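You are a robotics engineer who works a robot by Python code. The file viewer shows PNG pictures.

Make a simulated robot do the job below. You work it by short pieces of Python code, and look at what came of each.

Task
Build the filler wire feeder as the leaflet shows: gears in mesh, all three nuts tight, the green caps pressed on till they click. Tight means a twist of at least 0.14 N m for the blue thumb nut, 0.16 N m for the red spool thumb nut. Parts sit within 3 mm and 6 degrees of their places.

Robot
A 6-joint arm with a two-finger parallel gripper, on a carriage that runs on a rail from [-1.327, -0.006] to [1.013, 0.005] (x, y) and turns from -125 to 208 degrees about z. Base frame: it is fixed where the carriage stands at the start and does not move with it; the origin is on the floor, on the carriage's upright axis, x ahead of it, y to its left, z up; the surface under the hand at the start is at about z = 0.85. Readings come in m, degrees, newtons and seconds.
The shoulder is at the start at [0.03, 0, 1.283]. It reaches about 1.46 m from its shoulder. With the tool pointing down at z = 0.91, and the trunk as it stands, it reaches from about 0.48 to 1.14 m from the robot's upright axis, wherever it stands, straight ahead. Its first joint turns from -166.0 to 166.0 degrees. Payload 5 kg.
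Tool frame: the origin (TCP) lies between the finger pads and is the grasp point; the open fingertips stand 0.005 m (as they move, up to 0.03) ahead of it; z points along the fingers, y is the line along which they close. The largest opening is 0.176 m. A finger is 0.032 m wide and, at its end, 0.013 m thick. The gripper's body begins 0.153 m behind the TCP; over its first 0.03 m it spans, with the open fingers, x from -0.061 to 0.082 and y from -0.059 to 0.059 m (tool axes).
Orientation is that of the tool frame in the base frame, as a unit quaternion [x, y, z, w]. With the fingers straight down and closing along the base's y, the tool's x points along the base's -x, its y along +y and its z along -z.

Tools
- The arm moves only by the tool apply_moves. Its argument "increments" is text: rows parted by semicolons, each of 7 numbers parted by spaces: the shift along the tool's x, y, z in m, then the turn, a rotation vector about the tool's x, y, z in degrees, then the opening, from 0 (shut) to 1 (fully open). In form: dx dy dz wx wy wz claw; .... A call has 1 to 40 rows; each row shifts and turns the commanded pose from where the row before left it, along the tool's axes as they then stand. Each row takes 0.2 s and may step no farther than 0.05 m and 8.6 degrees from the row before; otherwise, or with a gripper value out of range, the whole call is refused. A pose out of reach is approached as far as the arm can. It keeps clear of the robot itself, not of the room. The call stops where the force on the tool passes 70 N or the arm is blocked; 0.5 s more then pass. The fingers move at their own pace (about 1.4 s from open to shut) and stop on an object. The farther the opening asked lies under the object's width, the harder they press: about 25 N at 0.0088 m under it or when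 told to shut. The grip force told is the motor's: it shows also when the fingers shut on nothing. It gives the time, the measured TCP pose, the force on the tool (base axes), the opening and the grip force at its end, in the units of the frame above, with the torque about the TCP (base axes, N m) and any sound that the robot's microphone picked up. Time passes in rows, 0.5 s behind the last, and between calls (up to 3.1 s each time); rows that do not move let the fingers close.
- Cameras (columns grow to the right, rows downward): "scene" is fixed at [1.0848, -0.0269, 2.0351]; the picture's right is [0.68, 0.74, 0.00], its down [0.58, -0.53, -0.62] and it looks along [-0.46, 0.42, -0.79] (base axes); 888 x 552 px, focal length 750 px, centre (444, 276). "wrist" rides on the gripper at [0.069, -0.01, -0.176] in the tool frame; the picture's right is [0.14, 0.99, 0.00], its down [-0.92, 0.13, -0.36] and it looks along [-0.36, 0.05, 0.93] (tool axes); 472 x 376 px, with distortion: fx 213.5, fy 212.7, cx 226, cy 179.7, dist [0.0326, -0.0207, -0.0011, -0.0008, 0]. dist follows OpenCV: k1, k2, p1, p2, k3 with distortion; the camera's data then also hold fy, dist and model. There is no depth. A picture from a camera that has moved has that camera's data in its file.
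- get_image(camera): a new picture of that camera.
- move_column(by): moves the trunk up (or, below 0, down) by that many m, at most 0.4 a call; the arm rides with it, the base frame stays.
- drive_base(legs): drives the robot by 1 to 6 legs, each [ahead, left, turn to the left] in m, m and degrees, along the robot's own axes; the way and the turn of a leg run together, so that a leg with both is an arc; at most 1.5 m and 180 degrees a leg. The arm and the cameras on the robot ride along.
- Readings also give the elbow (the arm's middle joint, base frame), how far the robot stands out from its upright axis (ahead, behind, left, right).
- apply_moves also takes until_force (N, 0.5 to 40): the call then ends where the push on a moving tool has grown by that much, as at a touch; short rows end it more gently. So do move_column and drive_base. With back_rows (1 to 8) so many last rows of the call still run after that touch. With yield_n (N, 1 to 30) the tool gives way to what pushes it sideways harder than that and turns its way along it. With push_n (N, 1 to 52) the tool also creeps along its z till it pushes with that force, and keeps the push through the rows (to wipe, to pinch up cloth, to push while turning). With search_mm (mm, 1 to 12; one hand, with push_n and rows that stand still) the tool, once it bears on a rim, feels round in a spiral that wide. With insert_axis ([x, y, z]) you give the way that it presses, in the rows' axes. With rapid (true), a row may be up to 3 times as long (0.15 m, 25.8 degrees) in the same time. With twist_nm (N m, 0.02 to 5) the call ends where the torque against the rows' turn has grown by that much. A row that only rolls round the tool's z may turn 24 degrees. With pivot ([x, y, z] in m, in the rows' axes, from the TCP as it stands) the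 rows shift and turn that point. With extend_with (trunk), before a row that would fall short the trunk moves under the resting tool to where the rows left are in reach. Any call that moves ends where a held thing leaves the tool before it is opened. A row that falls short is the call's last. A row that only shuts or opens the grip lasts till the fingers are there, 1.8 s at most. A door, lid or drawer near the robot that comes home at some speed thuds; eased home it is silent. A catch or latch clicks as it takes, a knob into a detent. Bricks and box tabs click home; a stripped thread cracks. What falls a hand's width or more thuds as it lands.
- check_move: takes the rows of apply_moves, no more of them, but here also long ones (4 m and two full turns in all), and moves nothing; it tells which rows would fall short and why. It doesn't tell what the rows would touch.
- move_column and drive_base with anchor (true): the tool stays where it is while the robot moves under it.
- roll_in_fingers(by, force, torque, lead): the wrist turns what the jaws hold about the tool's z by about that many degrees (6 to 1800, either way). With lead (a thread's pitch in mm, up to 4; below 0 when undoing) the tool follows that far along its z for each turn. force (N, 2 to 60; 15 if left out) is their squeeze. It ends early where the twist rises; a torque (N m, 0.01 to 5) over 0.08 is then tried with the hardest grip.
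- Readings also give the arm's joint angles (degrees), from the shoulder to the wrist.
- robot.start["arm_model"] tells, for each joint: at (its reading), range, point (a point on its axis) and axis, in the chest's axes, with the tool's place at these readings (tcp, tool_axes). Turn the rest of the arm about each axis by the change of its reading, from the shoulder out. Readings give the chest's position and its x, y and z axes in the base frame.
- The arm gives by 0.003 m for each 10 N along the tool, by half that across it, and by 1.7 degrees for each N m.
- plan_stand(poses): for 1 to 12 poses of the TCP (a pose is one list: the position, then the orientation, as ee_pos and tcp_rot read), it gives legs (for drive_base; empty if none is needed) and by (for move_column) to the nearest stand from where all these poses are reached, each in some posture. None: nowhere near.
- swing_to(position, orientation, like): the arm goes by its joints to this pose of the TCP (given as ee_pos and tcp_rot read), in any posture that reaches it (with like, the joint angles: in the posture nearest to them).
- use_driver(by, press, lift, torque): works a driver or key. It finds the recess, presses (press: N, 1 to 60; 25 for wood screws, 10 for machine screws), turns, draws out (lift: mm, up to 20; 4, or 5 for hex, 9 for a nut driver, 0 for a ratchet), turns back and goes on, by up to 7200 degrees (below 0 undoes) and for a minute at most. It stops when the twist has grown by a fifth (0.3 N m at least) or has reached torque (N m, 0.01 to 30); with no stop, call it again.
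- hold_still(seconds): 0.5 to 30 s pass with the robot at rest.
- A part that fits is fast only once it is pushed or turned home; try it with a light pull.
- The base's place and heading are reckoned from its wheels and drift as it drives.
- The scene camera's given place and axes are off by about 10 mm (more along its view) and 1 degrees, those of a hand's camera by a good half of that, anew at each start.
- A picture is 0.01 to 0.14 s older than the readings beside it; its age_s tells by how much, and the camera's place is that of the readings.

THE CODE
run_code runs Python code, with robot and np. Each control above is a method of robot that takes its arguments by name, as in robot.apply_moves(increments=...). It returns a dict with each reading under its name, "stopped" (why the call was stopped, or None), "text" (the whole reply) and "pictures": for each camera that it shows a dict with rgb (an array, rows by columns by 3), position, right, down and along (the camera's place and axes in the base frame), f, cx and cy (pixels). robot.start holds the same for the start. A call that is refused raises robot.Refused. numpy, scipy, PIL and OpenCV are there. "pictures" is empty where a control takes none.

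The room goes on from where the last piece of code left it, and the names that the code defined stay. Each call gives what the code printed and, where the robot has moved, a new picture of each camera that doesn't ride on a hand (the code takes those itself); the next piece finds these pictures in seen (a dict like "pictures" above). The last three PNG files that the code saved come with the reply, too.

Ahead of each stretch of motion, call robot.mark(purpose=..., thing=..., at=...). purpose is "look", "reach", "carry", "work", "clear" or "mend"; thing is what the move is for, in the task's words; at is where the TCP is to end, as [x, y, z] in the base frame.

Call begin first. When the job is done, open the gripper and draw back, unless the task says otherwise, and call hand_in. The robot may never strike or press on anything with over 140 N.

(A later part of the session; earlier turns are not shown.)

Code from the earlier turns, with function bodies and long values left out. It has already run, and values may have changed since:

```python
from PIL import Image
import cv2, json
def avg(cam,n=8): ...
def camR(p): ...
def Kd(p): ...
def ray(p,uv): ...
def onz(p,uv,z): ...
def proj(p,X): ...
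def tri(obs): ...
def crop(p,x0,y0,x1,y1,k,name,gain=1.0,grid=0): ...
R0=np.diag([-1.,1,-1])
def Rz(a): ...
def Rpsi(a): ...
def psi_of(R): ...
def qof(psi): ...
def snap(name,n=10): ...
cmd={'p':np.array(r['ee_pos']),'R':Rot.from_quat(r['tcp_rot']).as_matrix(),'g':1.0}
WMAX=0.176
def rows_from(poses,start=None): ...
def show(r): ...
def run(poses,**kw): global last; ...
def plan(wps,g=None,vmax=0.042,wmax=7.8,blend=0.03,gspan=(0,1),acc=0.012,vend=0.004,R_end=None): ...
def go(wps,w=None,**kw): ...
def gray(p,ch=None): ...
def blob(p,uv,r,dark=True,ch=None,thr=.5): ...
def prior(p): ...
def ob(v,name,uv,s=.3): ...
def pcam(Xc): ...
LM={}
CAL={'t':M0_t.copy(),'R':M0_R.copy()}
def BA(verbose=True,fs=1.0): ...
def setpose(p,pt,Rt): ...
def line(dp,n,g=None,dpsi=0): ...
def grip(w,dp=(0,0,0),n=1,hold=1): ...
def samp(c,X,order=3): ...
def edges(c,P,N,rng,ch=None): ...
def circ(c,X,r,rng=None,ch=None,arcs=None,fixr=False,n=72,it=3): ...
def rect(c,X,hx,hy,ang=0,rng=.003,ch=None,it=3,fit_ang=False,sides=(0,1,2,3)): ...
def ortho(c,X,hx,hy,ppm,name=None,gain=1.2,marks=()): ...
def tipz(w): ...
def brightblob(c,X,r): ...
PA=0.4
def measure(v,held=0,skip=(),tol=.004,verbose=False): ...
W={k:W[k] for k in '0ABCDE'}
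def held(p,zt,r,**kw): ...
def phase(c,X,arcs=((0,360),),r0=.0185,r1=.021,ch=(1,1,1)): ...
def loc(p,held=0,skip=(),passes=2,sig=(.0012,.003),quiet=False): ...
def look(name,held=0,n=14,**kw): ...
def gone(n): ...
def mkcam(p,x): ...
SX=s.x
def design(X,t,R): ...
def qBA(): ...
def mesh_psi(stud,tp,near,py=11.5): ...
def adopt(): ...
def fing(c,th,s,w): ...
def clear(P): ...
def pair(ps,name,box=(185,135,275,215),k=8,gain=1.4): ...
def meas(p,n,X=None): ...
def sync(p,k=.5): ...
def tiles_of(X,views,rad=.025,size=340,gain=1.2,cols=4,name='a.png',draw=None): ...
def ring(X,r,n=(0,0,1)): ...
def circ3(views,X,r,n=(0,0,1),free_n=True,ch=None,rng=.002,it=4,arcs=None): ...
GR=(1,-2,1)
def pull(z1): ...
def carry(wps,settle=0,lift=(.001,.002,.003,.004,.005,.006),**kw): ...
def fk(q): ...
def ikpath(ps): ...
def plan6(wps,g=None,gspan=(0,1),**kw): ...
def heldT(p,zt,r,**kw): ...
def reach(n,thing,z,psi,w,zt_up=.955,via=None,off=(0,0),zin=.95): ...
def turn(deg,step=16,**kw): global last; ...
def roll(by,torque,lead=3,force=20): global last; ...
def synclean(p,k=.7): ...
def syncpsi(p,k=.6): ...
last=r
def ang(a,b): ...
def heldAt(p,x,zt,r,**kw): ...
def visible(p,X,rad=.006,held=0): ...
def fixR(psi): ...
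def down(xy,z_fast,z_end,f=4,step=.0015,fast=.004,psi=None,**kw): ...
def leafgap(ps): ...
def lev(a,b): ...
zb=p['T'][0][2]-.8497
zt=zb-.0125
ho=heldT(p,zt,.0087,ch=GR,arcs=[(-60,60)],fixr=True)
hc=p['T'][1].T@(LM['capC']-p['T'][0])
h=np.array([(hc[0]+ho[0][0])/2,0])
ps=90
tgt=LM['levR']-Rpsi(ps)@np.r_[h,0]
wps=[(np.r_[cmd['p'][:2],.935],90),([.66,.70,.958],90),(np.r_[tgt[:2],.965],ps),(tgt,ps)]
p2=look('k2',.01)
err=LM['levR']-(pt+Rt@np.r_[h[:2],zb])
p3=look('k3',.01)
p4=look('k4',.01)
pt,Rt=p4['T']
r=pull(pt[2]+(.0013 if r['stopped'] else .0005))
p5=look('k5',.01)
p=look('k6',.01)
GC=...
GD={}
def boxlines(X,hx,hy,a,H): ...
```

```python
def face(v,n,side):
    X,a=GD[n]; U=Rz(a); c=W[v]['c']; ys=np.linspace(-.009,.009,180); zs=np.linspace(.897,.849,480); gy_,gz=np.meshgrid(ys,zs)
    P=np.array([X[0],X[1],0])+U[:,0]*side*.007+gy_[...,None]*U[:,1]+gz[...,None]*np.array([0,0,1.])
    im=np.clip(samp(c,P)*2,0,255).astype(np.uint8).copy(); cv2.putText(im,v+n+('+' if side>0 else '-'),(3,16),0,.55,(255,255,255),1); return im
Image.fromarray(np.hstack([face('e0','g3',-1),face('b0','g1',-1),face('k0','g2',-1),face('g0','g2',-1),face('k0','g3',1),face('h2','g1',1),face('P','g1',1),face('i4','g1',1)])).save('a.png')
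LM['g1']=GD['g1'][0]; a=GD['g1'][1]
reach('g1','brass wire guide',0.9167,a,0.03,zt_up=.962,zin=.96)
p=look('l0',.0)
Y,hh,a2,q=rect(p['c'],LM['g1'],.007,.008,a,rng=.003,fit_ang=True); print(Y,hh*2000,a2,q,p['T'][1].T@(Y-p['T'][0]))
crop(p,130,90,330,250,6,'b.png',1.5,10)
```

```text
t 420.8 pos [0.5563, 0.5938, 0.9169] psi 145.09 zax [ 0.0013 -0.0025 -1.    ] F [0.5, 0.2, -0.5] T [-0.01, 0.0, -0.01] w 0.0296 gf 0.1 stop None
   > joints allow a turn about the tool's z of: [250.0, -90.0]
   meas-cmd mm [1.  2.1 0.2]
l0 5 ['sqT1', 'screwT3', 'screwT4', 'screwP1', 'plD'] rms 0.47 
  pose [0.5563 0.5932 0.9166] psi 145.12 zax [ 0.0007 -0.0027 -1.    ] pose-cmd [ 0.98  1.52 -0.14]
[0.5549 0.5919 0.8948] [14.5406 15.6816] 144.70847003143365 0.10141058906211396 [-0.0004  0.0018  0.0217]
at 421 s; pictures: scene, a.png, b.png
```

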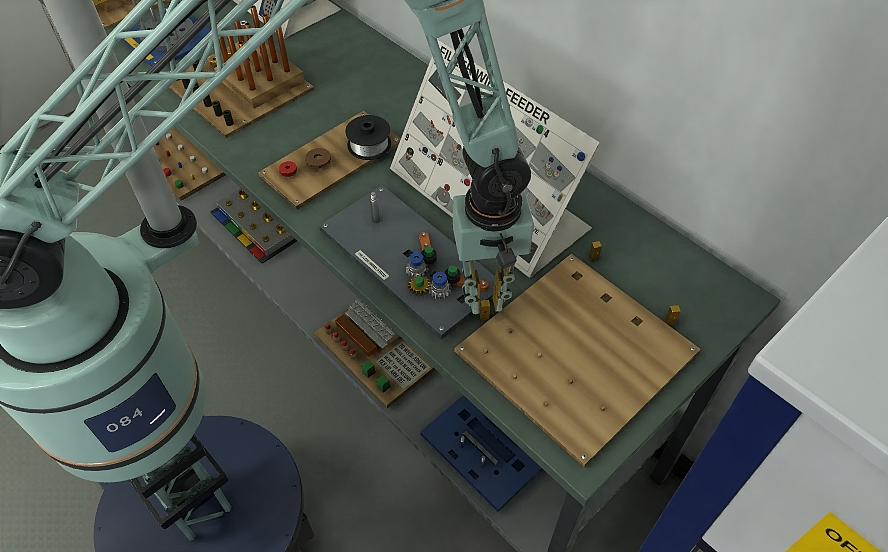

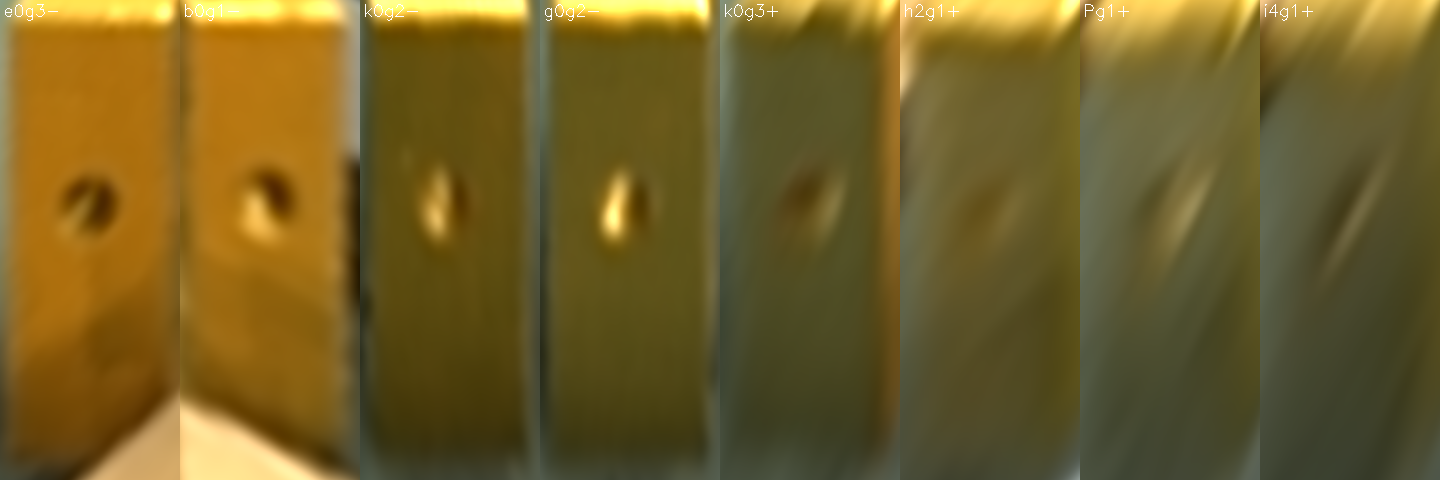

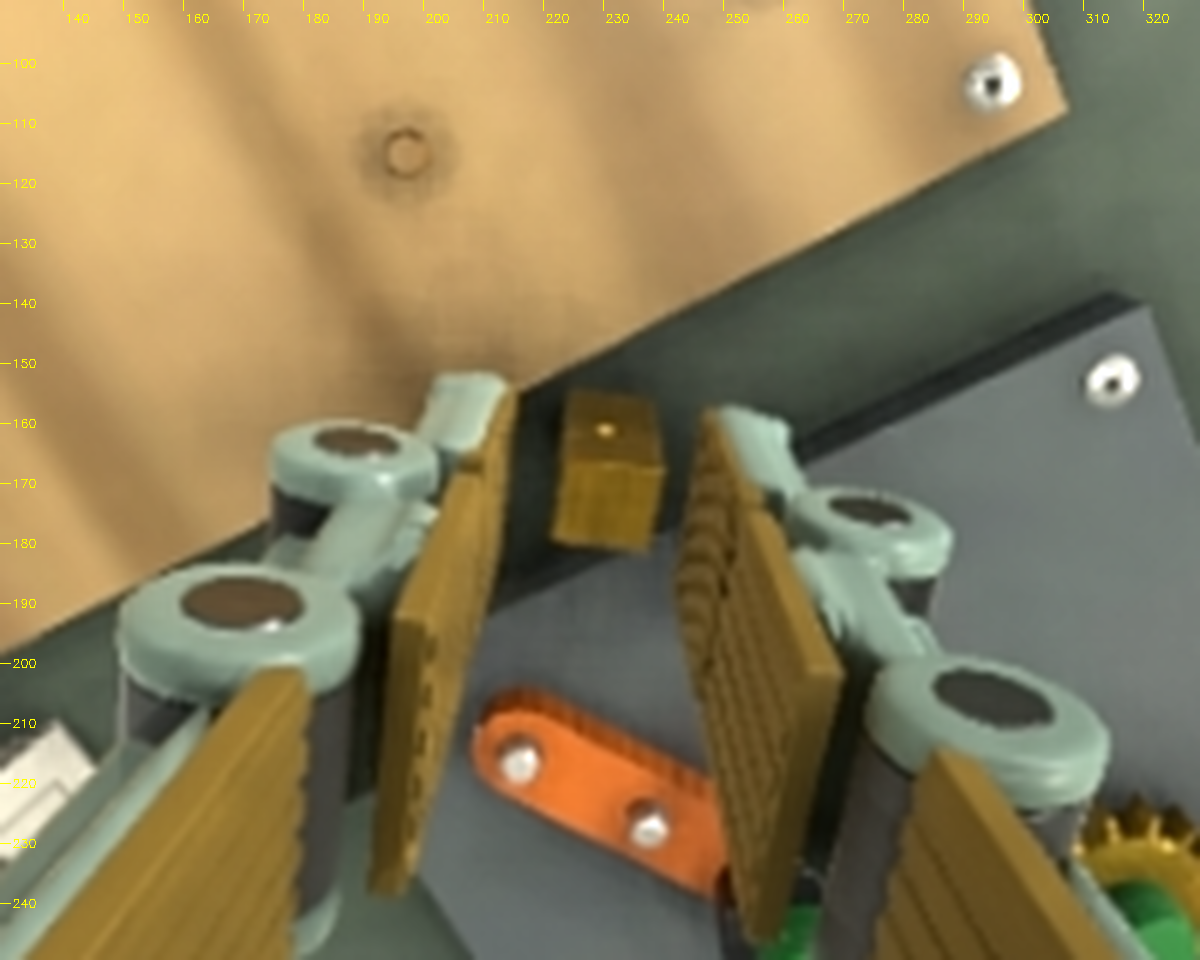

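```python
print(cmd)
crop(p,0,0,472,376,2,'a.png',1.2)
```

```text
{'p': array([0.5553, 0.5917, 0.9167]), 'R': array([[ 0.8208, -0.5713,  0.    ],
       [-0.5713, -0.8208,  0.    ],
       [ 0.    ,  0.    , -1.    ]]), 'g': np.float64(0.17045454545454547), 'psi': np.float64(145.16049199155125), 'lean': 0}
at 421 s; pictures: a.png
```

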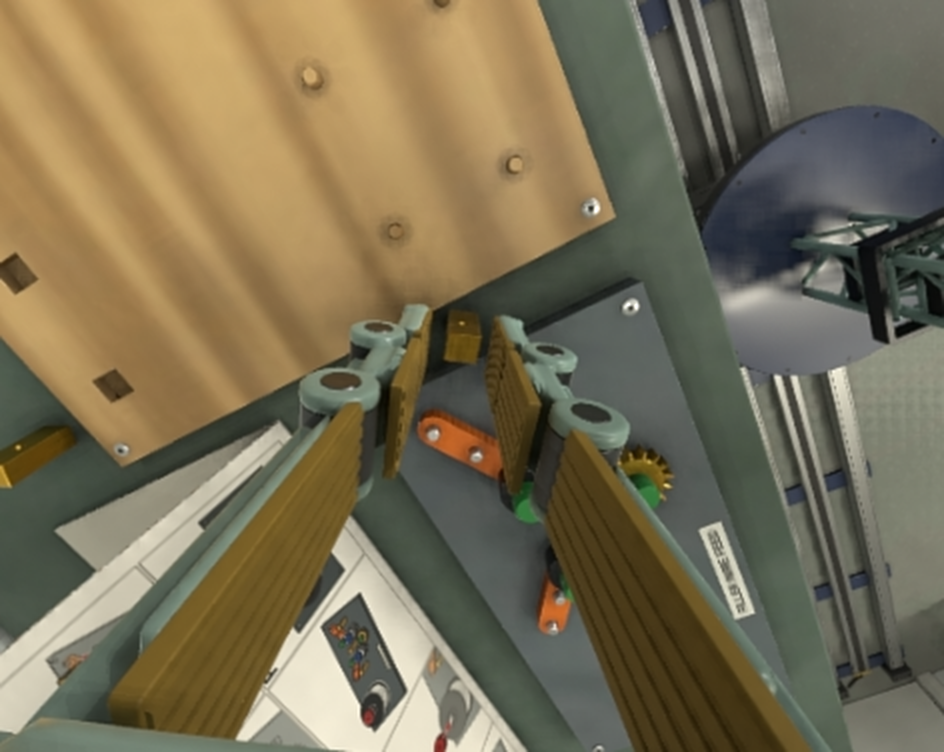

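```python
print({k:np.round(v,4).tolist() for k,v in LM.items()})
print(last)
S_=mkcam(avg('scene',6),SX); crop(S_,230,60,700,400,3,'b.png',1.1)
```

```text
{'gearW1': [0.6049, 0.7209, 0.871], 'gearW2': [0.7966, 0.7097, 0.871], 'gearY': [0.7193, 0.5882, 0.871], 'blue1': [0.7327, 0.6858, 0.8774], 'blue2': [0.8543, 0.6442, 0.8775], 'screwT2': [0.8702, 0.8149, 0.8622], 'screwT3': [0.5815, 0.5066, 0.8619], 'screwP1': [0.5265, 0.5066, 0.8663], 'screwP2': [0.5259, 0.6574, 0.8665], 'L1a': [0.6596, 0.6653, 0.8716], 'L1b': [0.67, 0.6912, 0.8716], 'L2a': [0.7546, 0.817, 0.8716], 'L2b': [0.7267, 0.8138, 0.8716], 'blk1': [0.6359, 0.5153, 0.8753], 'blk2': [0.8986, 0.5674, 0.8628], 'roll2': [0.7271, 0.5206, 0.8751], 'roll1': [0.5572, 0.5155, 0.8694], 'sqT1': [0.615, 0.7882, 0.8615], 'sqT2': [0.6881, 0.7887, 0.8615], 'sqT3': [0.7621, 0.7891, 0.8614], 'screwT4': [0.5799, 0.8127, 0.8622], 'screwT1': [0.8715, 0.5083, 0.8622], 'trA': [0.5743, 0.4978, 0.8614], 'trB': [0.8821, 0.4996, 0.8614], 'trC': [0.88, 0.8251, 0.8614], 'trD': [0.5698, 0.8231, 0.8615], 'plD': [0.5367, 0.4976, 0.8657], 'plC': [0.5357, 0.6677, 0.8656], 'sqR': [0.5043, 0.5824, 0.8656], 'sqL': [0.3483, 0.5816, 0.8656], 'sqM': [0.4264, 0.582, 0.8657], 'labA': [0.3668, 0.5096, 0.8658], 'labB': [0.2763, 0.509, 0.8658], 'pinY': [0.4264, 0.5421, 0.8823], 'studL': [0.3934, 0.5653, 0.9028], 'pL1': [0.3645, 0.616, 0.88], 'pL2': [0.3406, 0.6307, 0.88], 'pR1': [0.488, 0.6166, 0.8797], 'pR2': [0.5116, 0.6316, 0.8799], 'studR': [0.4598, 0.5656, 0.9027], 'capA': [0.785, 0.622, 0.8749], 'capB': [0.7993, 0.784, 0.8739], 'capC': [0.7036, 0.8838, 0.8621], 'L1c': [0.6648, 0.6783, 0.8716], 'L2c': [0.7407, 0.8154, 0.8716], 'screwP3': [0.1767, 0.5054, 0.8664], 'screwP4': [0.1749, 0.6561, 0.8662], 'spindle': [0.2357, 0.5909, 0.9444], 'levL': [0.3926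, 0.5985, 0.8966], 'levR': [0.4591, 0.5982, 0.8966], 'g1': [0.5553, 0.5917, 0.8948]}
{'stopped': None, 'text': "time_s: 420.8\nee_pos: [0.5563, 0.5938, 0.9169]\ntcp_rot: [0.954, -0.3, 0.001, 0.001]\nforce: [0.5, 0.2, -0.5]\nwrist_torque: [-0.01, 0.0, -0.01]\nwidth: 0.0296\ngrasp_force: 0.1\njoint angles: [-61.9, 47.1, 0.0, 117.7, -0.5, 15.2, -82.8]\nelbow: [0.4752, 0.4471, 1.6903]\njoints allow a turn about the tool's z of: [250.0, -90.0]\ntrunk travel left (down, up): [-0.25, 0.1]\nrobot x, y, heading: [0.2047, 0.0004, -0.2]\nstands out: [1.037, 1.764, 0.665, 0.247]\nchest position: [0.2068, 0.001, 1.2832]\nchest axes: [[1.0, -0.0013, 0.0], [0.0013, 1.0, -0.0001], [0.0, 0.0001, 1.0]]", 'time_s': 420.8, 'ee_pos': [0.5563, 0.5938, 0.9169], 'tcp_rot': [0.954, -0.3, 0.001, 0.001], 'force': [0.5, 0.2, -0.5], 'wrist_torque': [-0.01, 0.0, -0.01], 'width': 0.0296, 'grasp_force': 0.1, 'joint angles': [-61.9, 47.1, 0.0, 117.7, -0.5, 15.2, -82.8], 'elbow': [0.4752, 0.4471, 1.6903], "joints allow a turn about the tool's z of": [250.0, -90.0], 'trunk travel left (down, up)': [-0.25, 0.1], 'robot x, y, heading': [0.2047, 0.0004, -0.2], 'stands out': [1.037, 1.764, 0.665, 0.247], 'chest position': [0.2068, 0.001, 1.2832], 'chest axes': [[1.0, -0.0013, 0.0], [0.0013, 1.0, -0.0001], [0.0, 0.0001, 1.0]], 'pictures': {}}
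at 421 s; pictures: b.png
```

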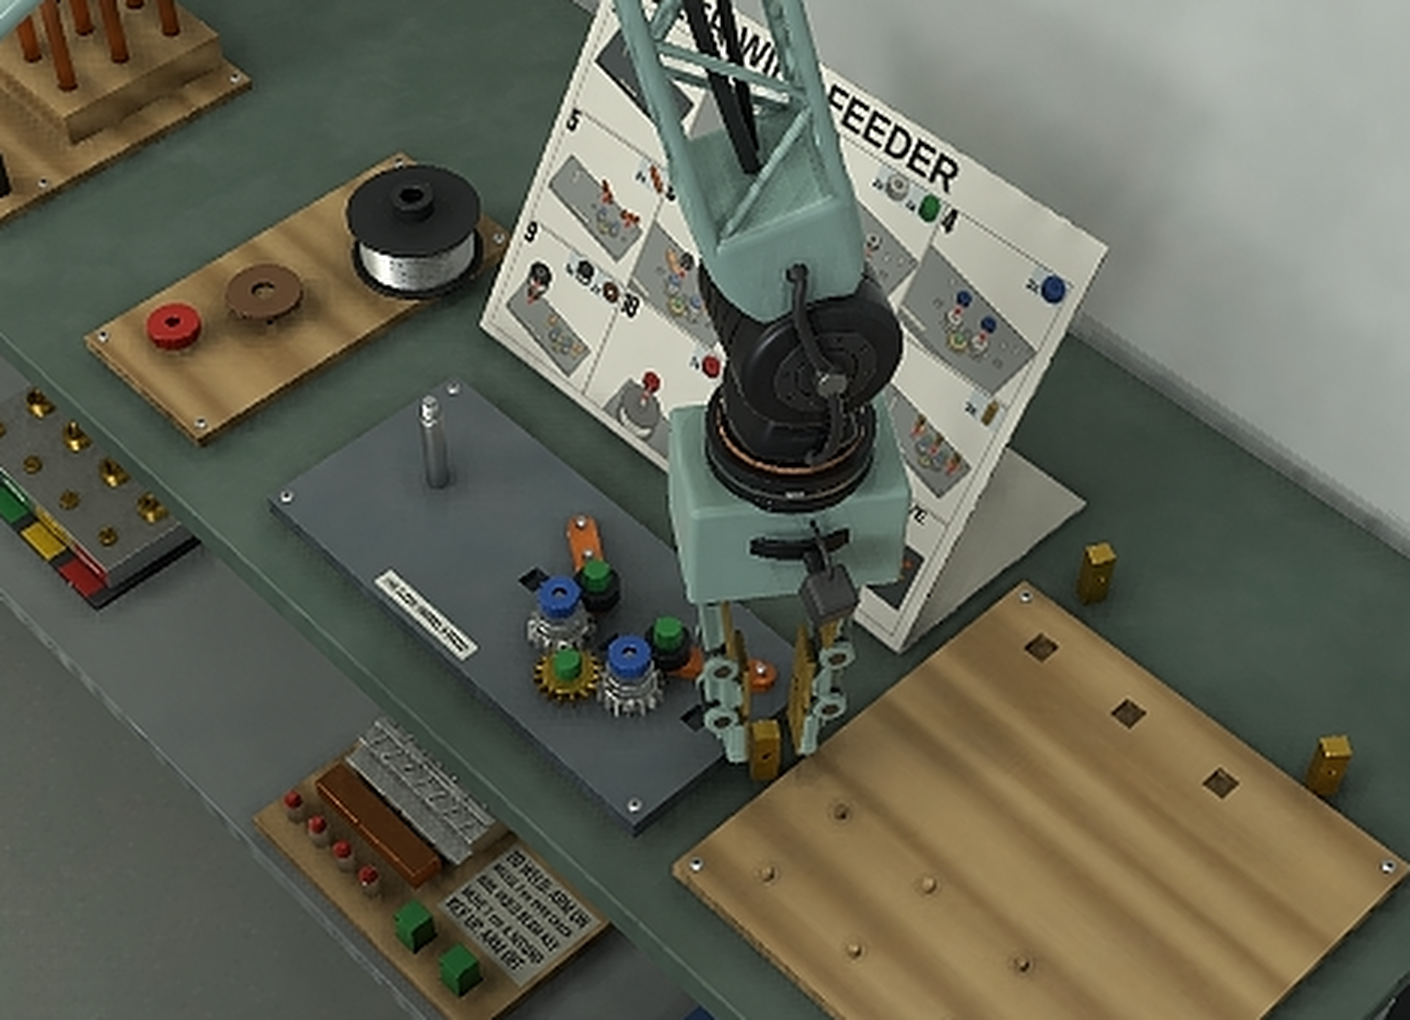

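```python
Y=np.array([0.5549,0.5919,0.8948])
sync(p,.7)
robot.mark(purpose='reach',thing='brass guide',at=[Y[0],Y[1],.9167])
grip(0.005,dp=np.r_[Y[:2],.9167]-cmd['p'],hold=2)
p=look('l1',held=.02)
pair([W['l0'],W['l1']],'a.png',box=(190,130,275,205),k=8)
```

```text
t 421.9 pos [0.5549, 0.591, 0.9171] psi 145.09 zax [ 0.0013 -0.0025 -1.    ] F [-0.2, 0.2, -0.6] T [-0.01, 0.02, -0.01] w 0.0158 gf 24.7 stop None
   > mean force: [-0.21, -0.03, -0.38]
   > joints allow a turn about the tool's z of: [250.0, -90.0]
   meas-cmd mm [ 0.  -0.9  0.4]
l1 5 ['sqT1', 'screwT3', 'screwT4', 'screwP1', 'plD'] rms 0.47 
  pose [0.5553 0.5918 0.9166] psi 145.10 zax [ 0.0012 -0.0032 -1.    ] pose-cmd [ 0.38 -0.14 -0.1 ]
at 422 s; pictures: scene, a.png
```

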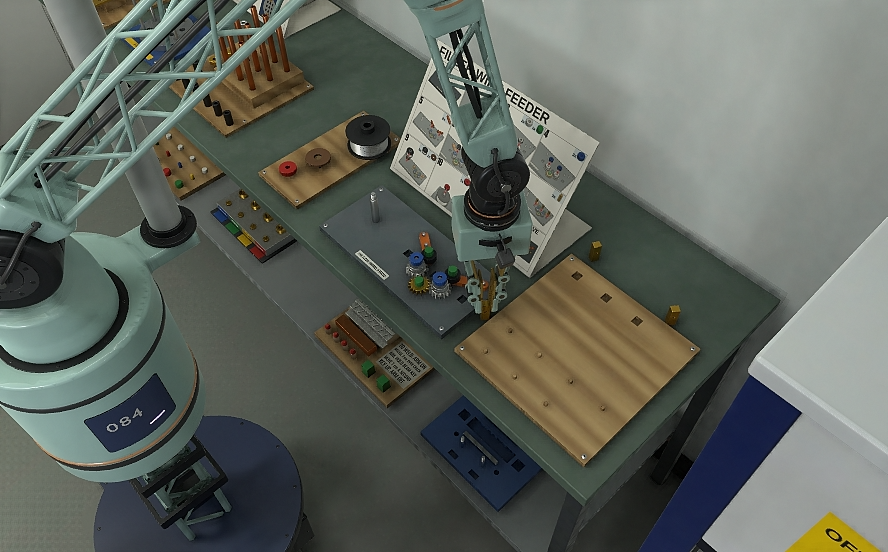

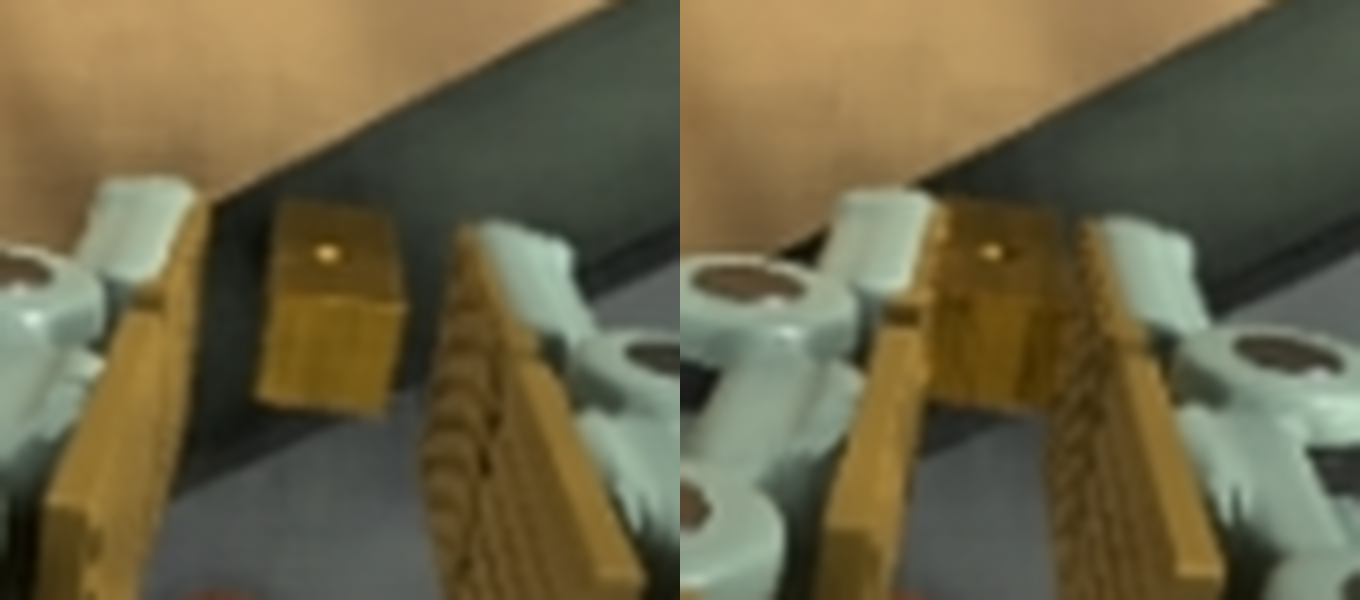

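```python
def guide_in_hand(p,zt=.0218,zb=.067,name='a.png'):
    Rc=R0@CAL['R']; c=dict(p['c']); c.pop('spl',None); c.update(position=R0@CAL['t'],right=Rc[:,0],down=Rc[:,1],along=Rc[:,2])
    X,h,a,q=rect(c,[0,0,-zt],.007,.008,0,rng=.002,sides=(0,2))
    Xt=R0.T@X
    print('top centre tool',np.round(Xt*1000,2),'half',np.round(h*1000,2),q)
    tiles_of(np.array([X[0],X[1],-(zt+zb)/2]),[c],rad=.03,size=700,gain=1.7,cols=1,name=name,draw=boxlines(np.array([X[0],0,-zt]),.007,.008,0,zb-zt))
    return Xt
Xt=guide_in_hand(p)
print(R0)
sq=np.array(LM['sqM'])
wps=[(np.r_[cmd['p'][:2],.99],cmd['psi']),([sq[0],sq[1],.99],180.35),([sq[0],sq[1],.9367],180.35)]
print(leafgap(plan(wps)))
```

```text
top centre tool [-0.53  0.   21.8 ] half [7.33 8.  ] 0.070524869302879
[[-1.  0.  0.]
 [ 0.  1.  0.]
 [ 0.  0. -1.]]
0.1016985244594725
at 422 s; pictures: a.png
```

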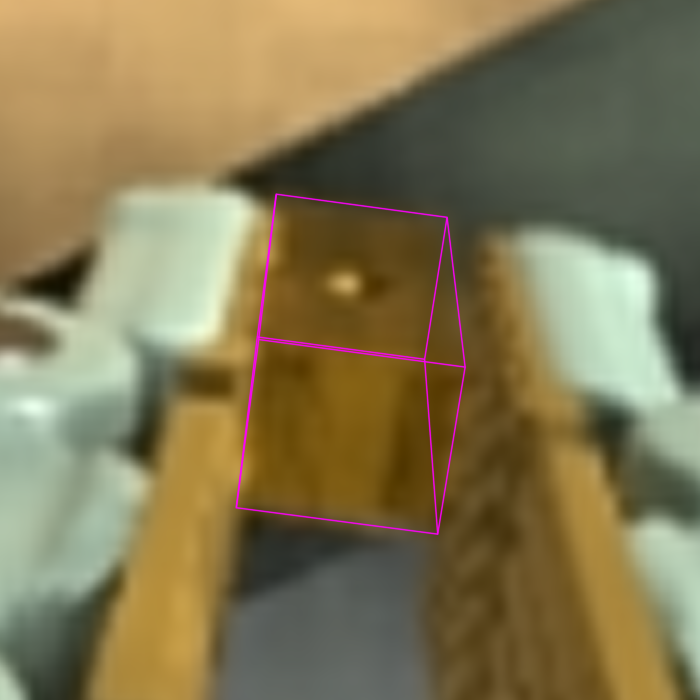

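```python
PS=180.35
tgt=sq-Rpsi(PS)@np.array([Xt[0],0,0])
robot.mark(purpose='carry',thing='brass guide',at=[tgt[0],tgt[1],.9235])
carry([(np.r_[cmd['p'][:2],.99],cmd['psi']),([tgt[0],tgt[1],.99],PS),([tgt[0],tgt[1],.9367],PS)])
p=look('l2',held=.02)
Xt2=guide_in_hand(p,name='b.png')
pt,Rt=p['T']; B=pt+Rt@np.array([Xt2[0],0,.067]); print('bottom',B,'to socket',np.round((sq-B)*1000,2))
tiles_of(np.r_[sq[:2],.875],['l2'],rad=.04,size=900,gain=1.7,cols=1,draw=boxlines(np.r_[sq[:2],.8657],.0073,.0083,PA,0)[:1])
```

```text
t 425.9 pos [0.4283, 0.5792, 0.9362] psi -179.77 zax [ 0.    -0.004 -1.   ] F [0.3, -0.4, -1.4] T [0.02, -0.02, 0.02] w 0.0158 gf 24.2 stop None
   > joints allow a turn about the tool's z of: [280.0, -60.0]
   meas-cmd mm [ 1.3 -2.8 -0.5]
l2 5 ['sqR', 'screwP1', 'screwP2', 'plC', 'plD'] rms 0.26 
  pose [0.428  0.5808 0.9377] psi -179.65 zax [ 0.0011 -0.0028 -1.    ] pose-cmd [ 1.04 -1.22  1.01]
top centre tool [-0.64  0.   21.8 ] half [6.61 8.  ] 0.12817558503104481
bottom [0.4274 0.5806 0.8707] to socket [-0.99  1.41 -4.96]
at 426 s; pictures: scene, b.png, a.png
```

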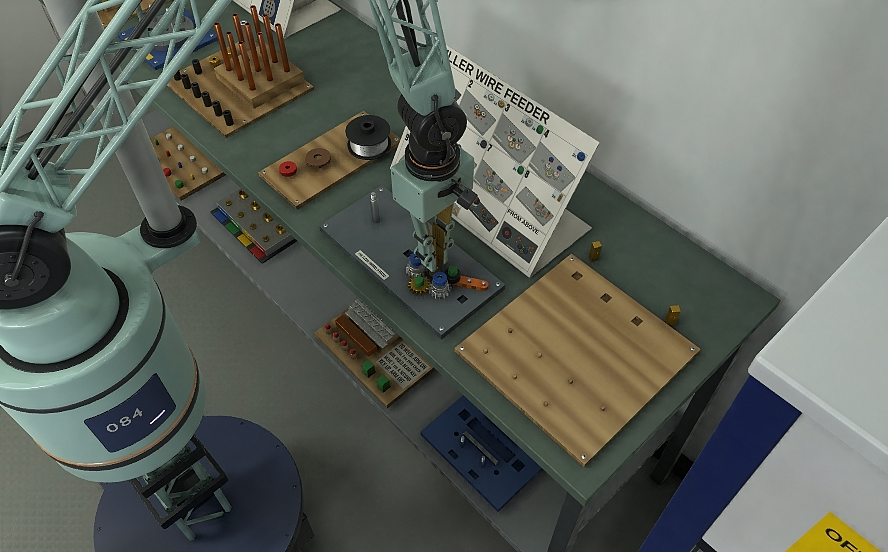

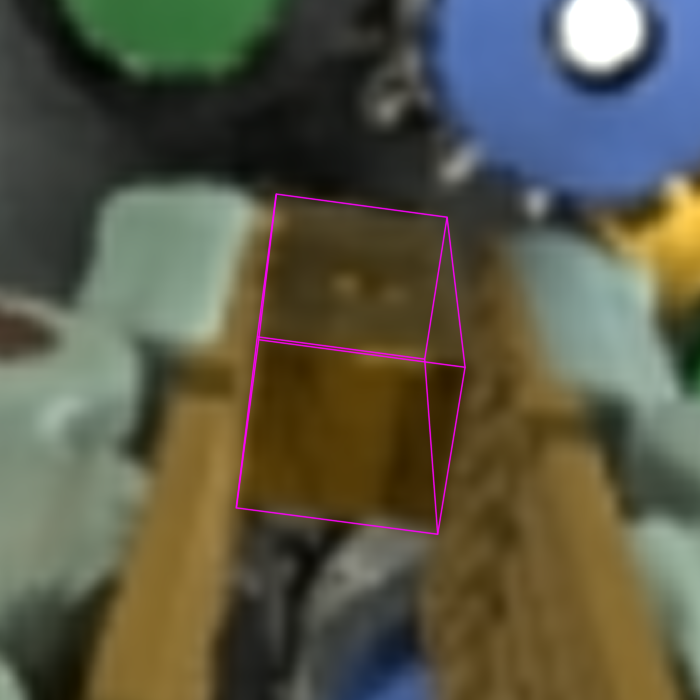

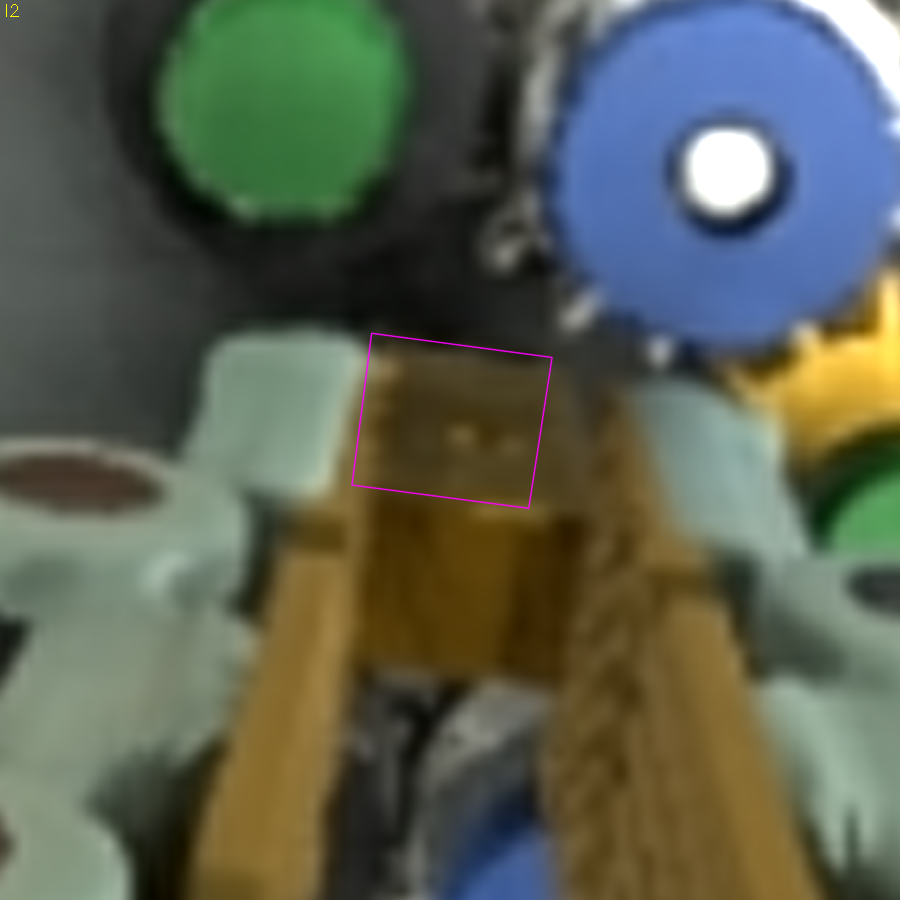

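```python
sync(p,.6)
tgt=sq-Rpsi(PS)@np.array([-.00055,0,0])
robot.mark(purpose='carry',thing='brass guide',at=[tgt[0],tgt[1],.9235])
down(tgt,.9355,.9338,f=5)
p=look('l3',held=.02)
pt,Rt=p['T']; B=pt+Rt@np.array([-.00055,0,.067]); print('bottom',B,'to socket',np.round((sq-B)*1000,2))
tiles_of(np.r_[sq[:2],.875],['l3'],rad=.04,size=900,gain=1.7,cols=1,draw=boxlines(np.r_[sq[:2],.8657],.0073,.0083,PA,0)[:1])
```

```text
t 427.0 pos [0.4249, 0.5813, 0.9335] psi -179.77 zax [ 0.    -0.002 -1.   ] F [-0.1, -0.7, -1.2] T [-0.01, -0.01, -0.01] w 0.0158 gf 24.6 stop None
   > joints allow a turn about the tool's z of: [280.0, -60.0]
   meas-cmd mm [-2.1 -0.7 -0.3]
l3 5 ['sqR', 'screwP1', 'screwP2', 'plC', 'plD'] rms 0.10 
  pose [0.4264 0.5821 0.9342] psi -179.64 zax [ 0.0006 -0.001  -1.    ] pose-cmd [-0.55  0.04  0.43]
bottom [0.4259 0.582  0.8672] to socket [ 0.51  0.03 -1.49]
at 427 s; pictures: scene, a.png
```

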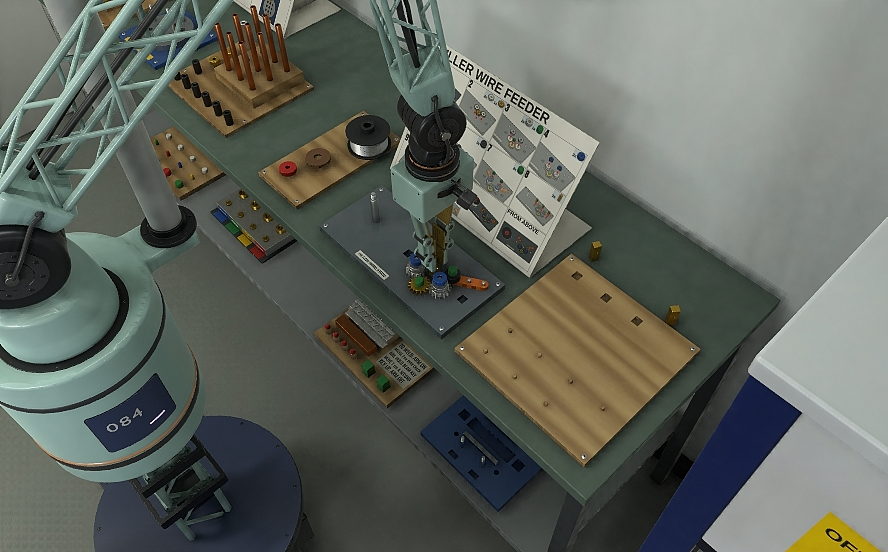

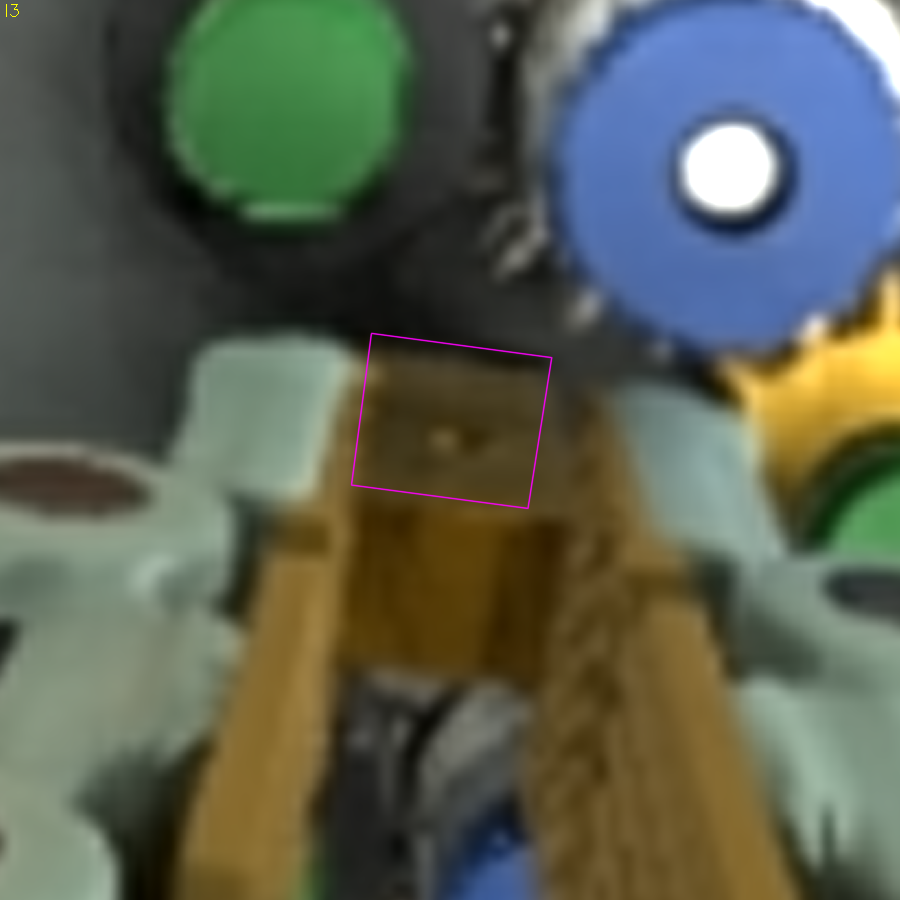

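```python
cmd['p'][:2]+=.7*(p['T'][0]-cmd['p'])[:2]
down(tgt,.9325,.9195,f=6,step=.0013)
p=look('l4',held=.02)
pt,Rt=p['T']; B=pt+Rt@np.array([-.00055,0,.067]); print('bottom',B,'to socket',np.round((sq-B)*1000,2))
guide_in_hand(p)
```

```text
t 429.5 pos [0.4268, 0.5809, 0.923] psi -179.89 zax [ 0.002  0.002 -1.   ] F [-0.1, -0.6, 0.0] T [0.02, 0.02, 0.02] w 0.0158 gf 24.7 stop stopped in row 10: the force on the tool changed by as much as was asked; the commanded pose now lies on the row's line, as far along as the tool got
   > joints allow a turn about the tool's z of: [280.0, -60.0]
   > stopped in row 10: the force on the tool changed by as much as was asked; the commanded pose now lies on the row's line, as far along as the tool got
   meas-cmd mm [-0.2 -1.1  3.5]
   stop z 0.923 0.9223
l4 5 ['sqR', 'screwP1', 'screwP2', 'plC', 'plD'] rms 0.27 
  pose [0.4268 0.5822 0.9225] psi -179.67 zax [ 0.0019  0.0016 -1.    ] pose-cmd [-0.16  0.19 -0.15]
bottom [0.4264 0.5823 0.8555] to socket [ 0.03 -0.3  10.26]
top centre tool [-0.87  0.   21.8 ] half [7.76 8.  ] 0.09654457893750858
at 430 s; pictures: scene, a.png
```

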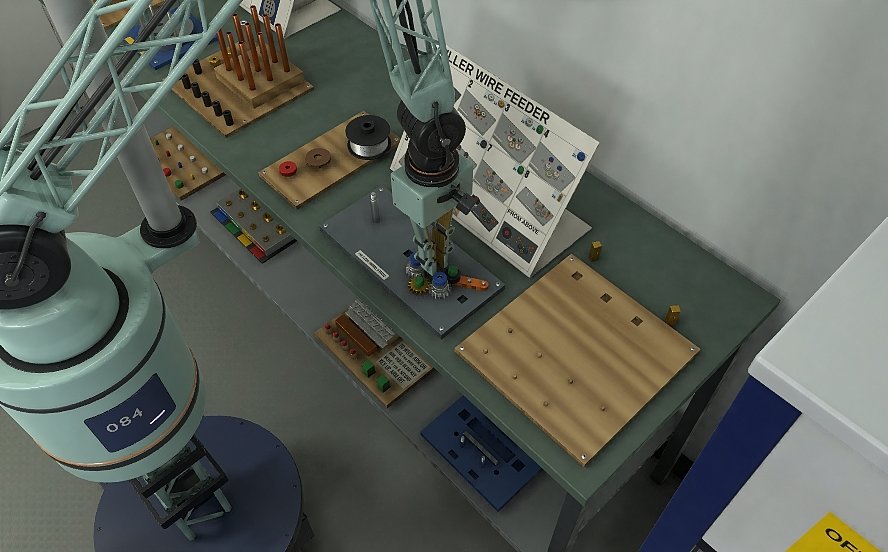

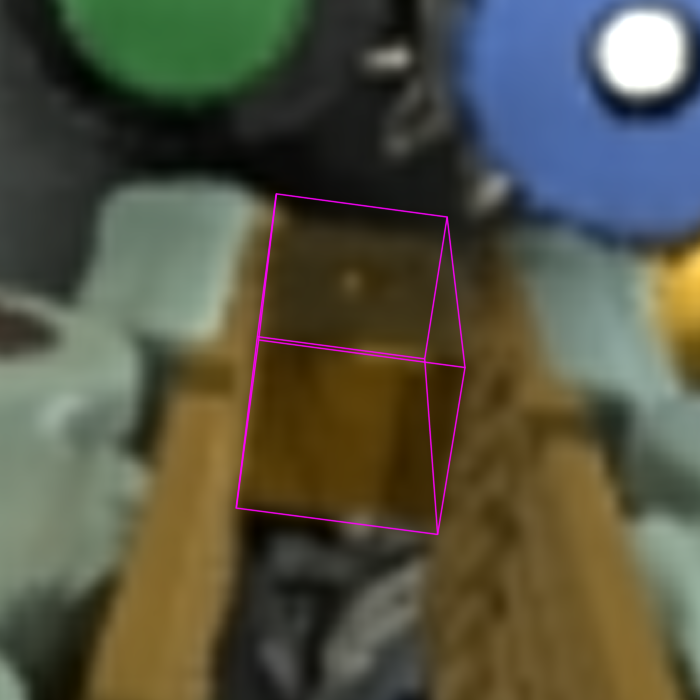

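```python
print(GD)
sync(p,.5)
LM['g3']=np.array([0.8027,0.8395,0.895])
wps=[(np.r_[cmd['p'][:2],.965],cmd['psi']),([.8027,.8395,.965],143),([.8027,.8395,.931],143)]
print(leafgap(plan(wps,.032/WMAX)))
robot.mark(purpose='clear',thing='brass guide',at=[cmd['p'][0],cmd['p'][1],.965])
grip(0.024,hold=1)
reach('g3','second brass guide',.931,143,.032,zt_up=.965,zin=.965)
p=look('l5')
crop(p,0,0,472,376,2,'a.png',1.2)
```

```text
{'g2': (array([0.6039, 0.8529, 0.8953]), np.float64(154.22780031034415)), 'g3': (array([0.8027, 0.8395, 0.8954]), np.float64(142.94699088628616)), 'g1': (array([0.5553, 0.5917, 0.8948]), np.float64(145.16049199155125))}
0.039590726467573646
t 430.2 pos [0.4266, 0.5811, 0.9229] psi -179.66 zax [ 0.004  0.002 -1.   ] F [0.3, 0.6, 0.2] T [0.0, 0.02, -0.01] w 0.0245 gf 0.0 stop None
   > mean force: [0.17, -0.22, -0.22]
   > joints allow a turn about the tool's z of: [280.0, -60.0]
   meas-cmd mm [-0.3 -1.   0.3]
t 434.2 pos [0.8017, 0.8389, 0.933] psi 143.02 zax [-0.0006 -0.0019 -1.    ] F [0.4, 0.0, -0.4] T [-0.01, 0.01, 0.0] w 0.0313 gf 0.1 stop None
   > joints allow a turn about the tool's z of: [260.0, -80.0]
   meas-cmd mm [-1.  -0.6  2. ]
l5 4 ['screwT2', 'screwP2', 'trC', 'plC'] rms 0.76 
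  pose [0.8024 0.8393 0.9324] psi 143.02 zax [-0.0011 -0.0017 -1.    ] pose-cmd [-0.32 -0.23  1.38]
at 434 s; pictures: scene, a.png
```

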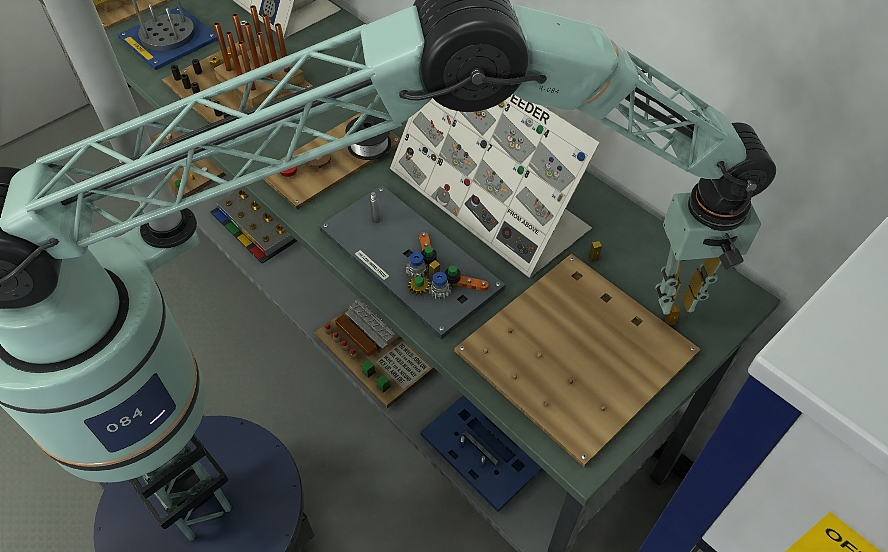

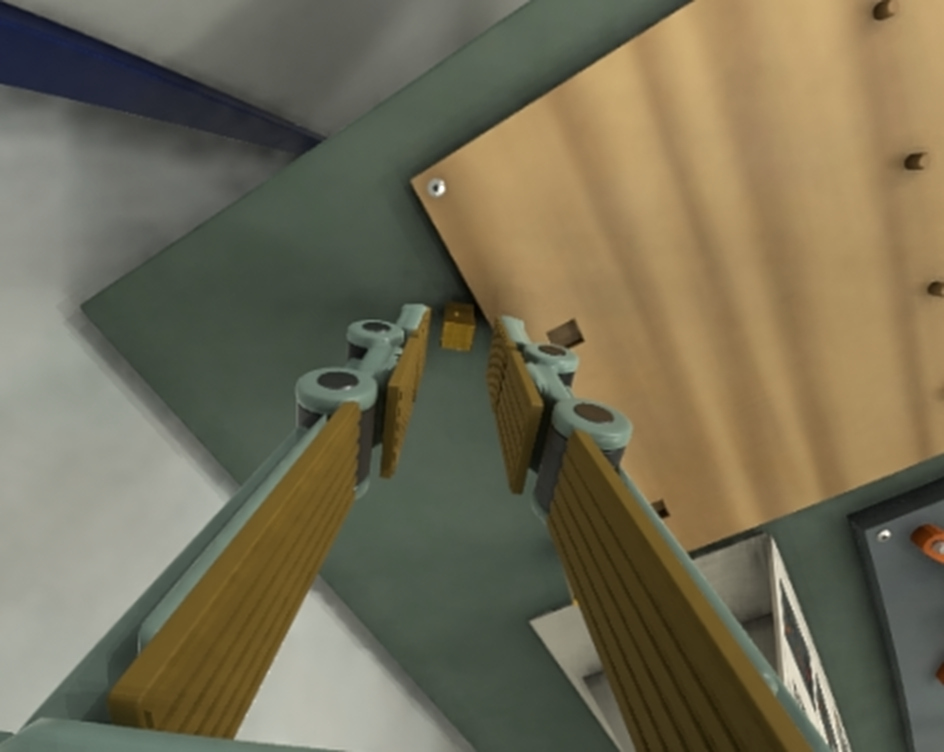

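```python
X,h,a,q=rect(p['c'],[0.8027,0.8395,0.895],.007,.008,143,fit_ang=True); print(X,h,a,q)
print('in tool',np.round(p['T'][1].T@(X-p['T'][0])*1000,2))
tiles_of(X-[0,0,.02],['l5'],rad=.03,size=700,gain=1.6,cols=1,draw=boxlines(X,.007,.008,a,.0453))
S_=mkcam(avg('scene',6),SX); tiles_of(np.r_[sq[:2],.89],[S_],rad=.07,size=800,cols=1,name='b.png',draw=boxlines(np.r_[sq[:2],.9008],.007,.008,PA,.035)[:1])
```

```text
[0.8028 0.8398 0.895 ] [0.0071 0.0077] 140.87188555992523 0.08288493500688726
in tool [ 0.04 -0.78 37.38]
at 434 s; pictures: a.png, b.png
```

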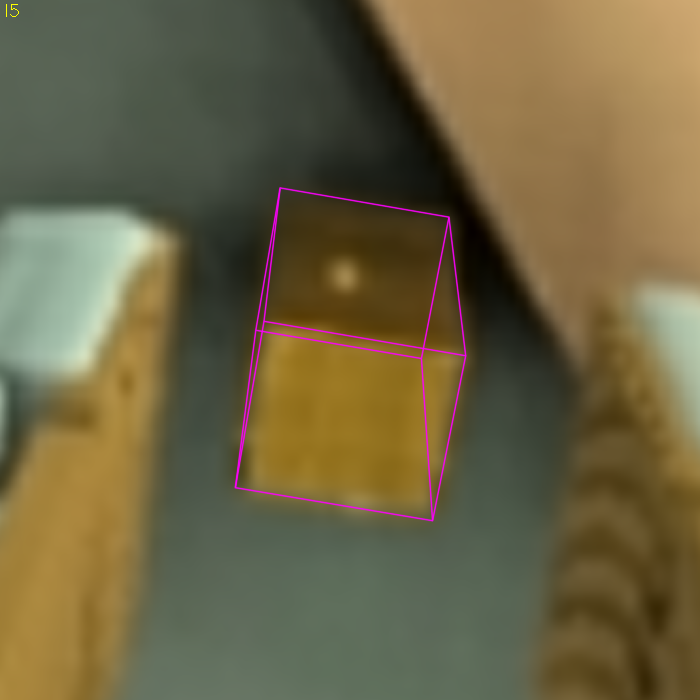

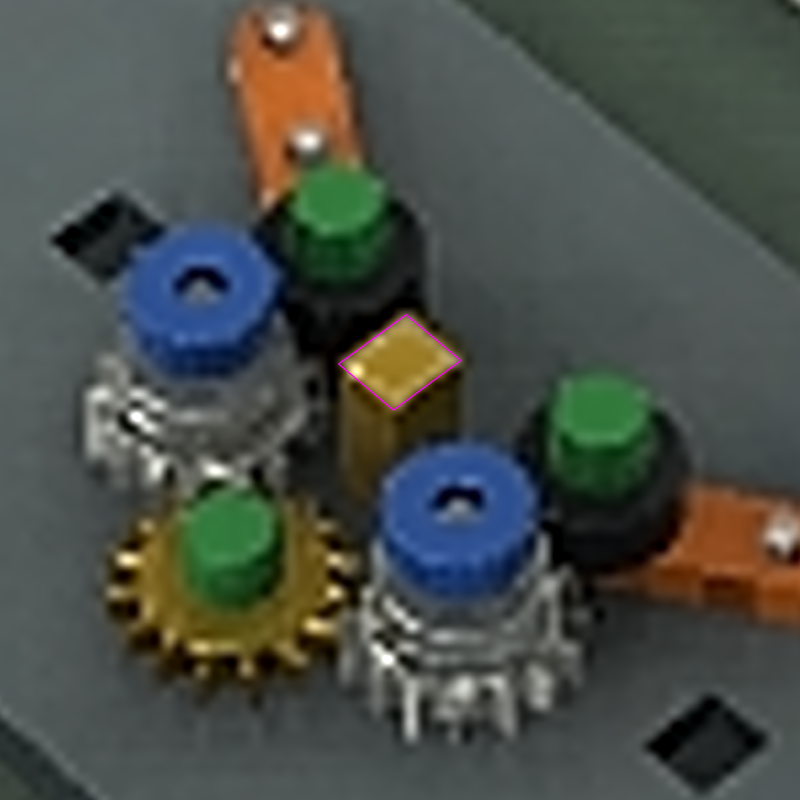

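```python
sync(p,.6)
robot.mark(purpose='reach',thing='second brass guide',at=[X[0],X[1],.9087])
ps=plan([([X[0],X[1],.9087],142)],.026/WMAX,vend=.003)
ps+=[(ps[-1][0],ps[-1][1],.005/WMAX)]*2
run(ps); cmd['psi']=142
p=look('l6',held=.02)
zt=p['T'][0][2]-.895; print(zt)
Xt=guide_in_hand(p,zt,zt+.0453)
sq=np.array(LM['sqL'])
wps=[(np.r_[cmd['p'][:2],.96],cmd['psi']),([.62,.665,.985],160),([sq[0],sq[1],.985],180.35),([sq[0],sq[1],.928],180.35)]
print(leafgap(plan(wps)))
```

```text
t 435.7 pos [0.8025, 0.8371, 0.9084] psi 142.08 zax [ 0.0013  0.0038 -1.    ] F [0.5, 0.0, 0.4] T [0.01, -0.01, 0.01] w 0.0161 gf 24.3 stop None
   > mean force: [0.06, -0.03, 0.12]
   > joints allow a turn about the tool's z of: [250.0, -80.0]
   meas-cmd mm [-0.3 -2.7 -0.3]
l6 2 ['screwT2', 'trC'] rms 0.61 
  pose [0.8033 0.8386 0.9083] psi 142.03 zax [ 0.0016  0.0018 -1.    ] pose-cmd [ 0.43 -1.18 -0.38]
0.013322343371694023
top centre tool [-0.7   0.   13.32] half [6.81 8.  ] 0.12291072868876521
0.07995958764932332
at 436 s; pictures: scene, a.png
```

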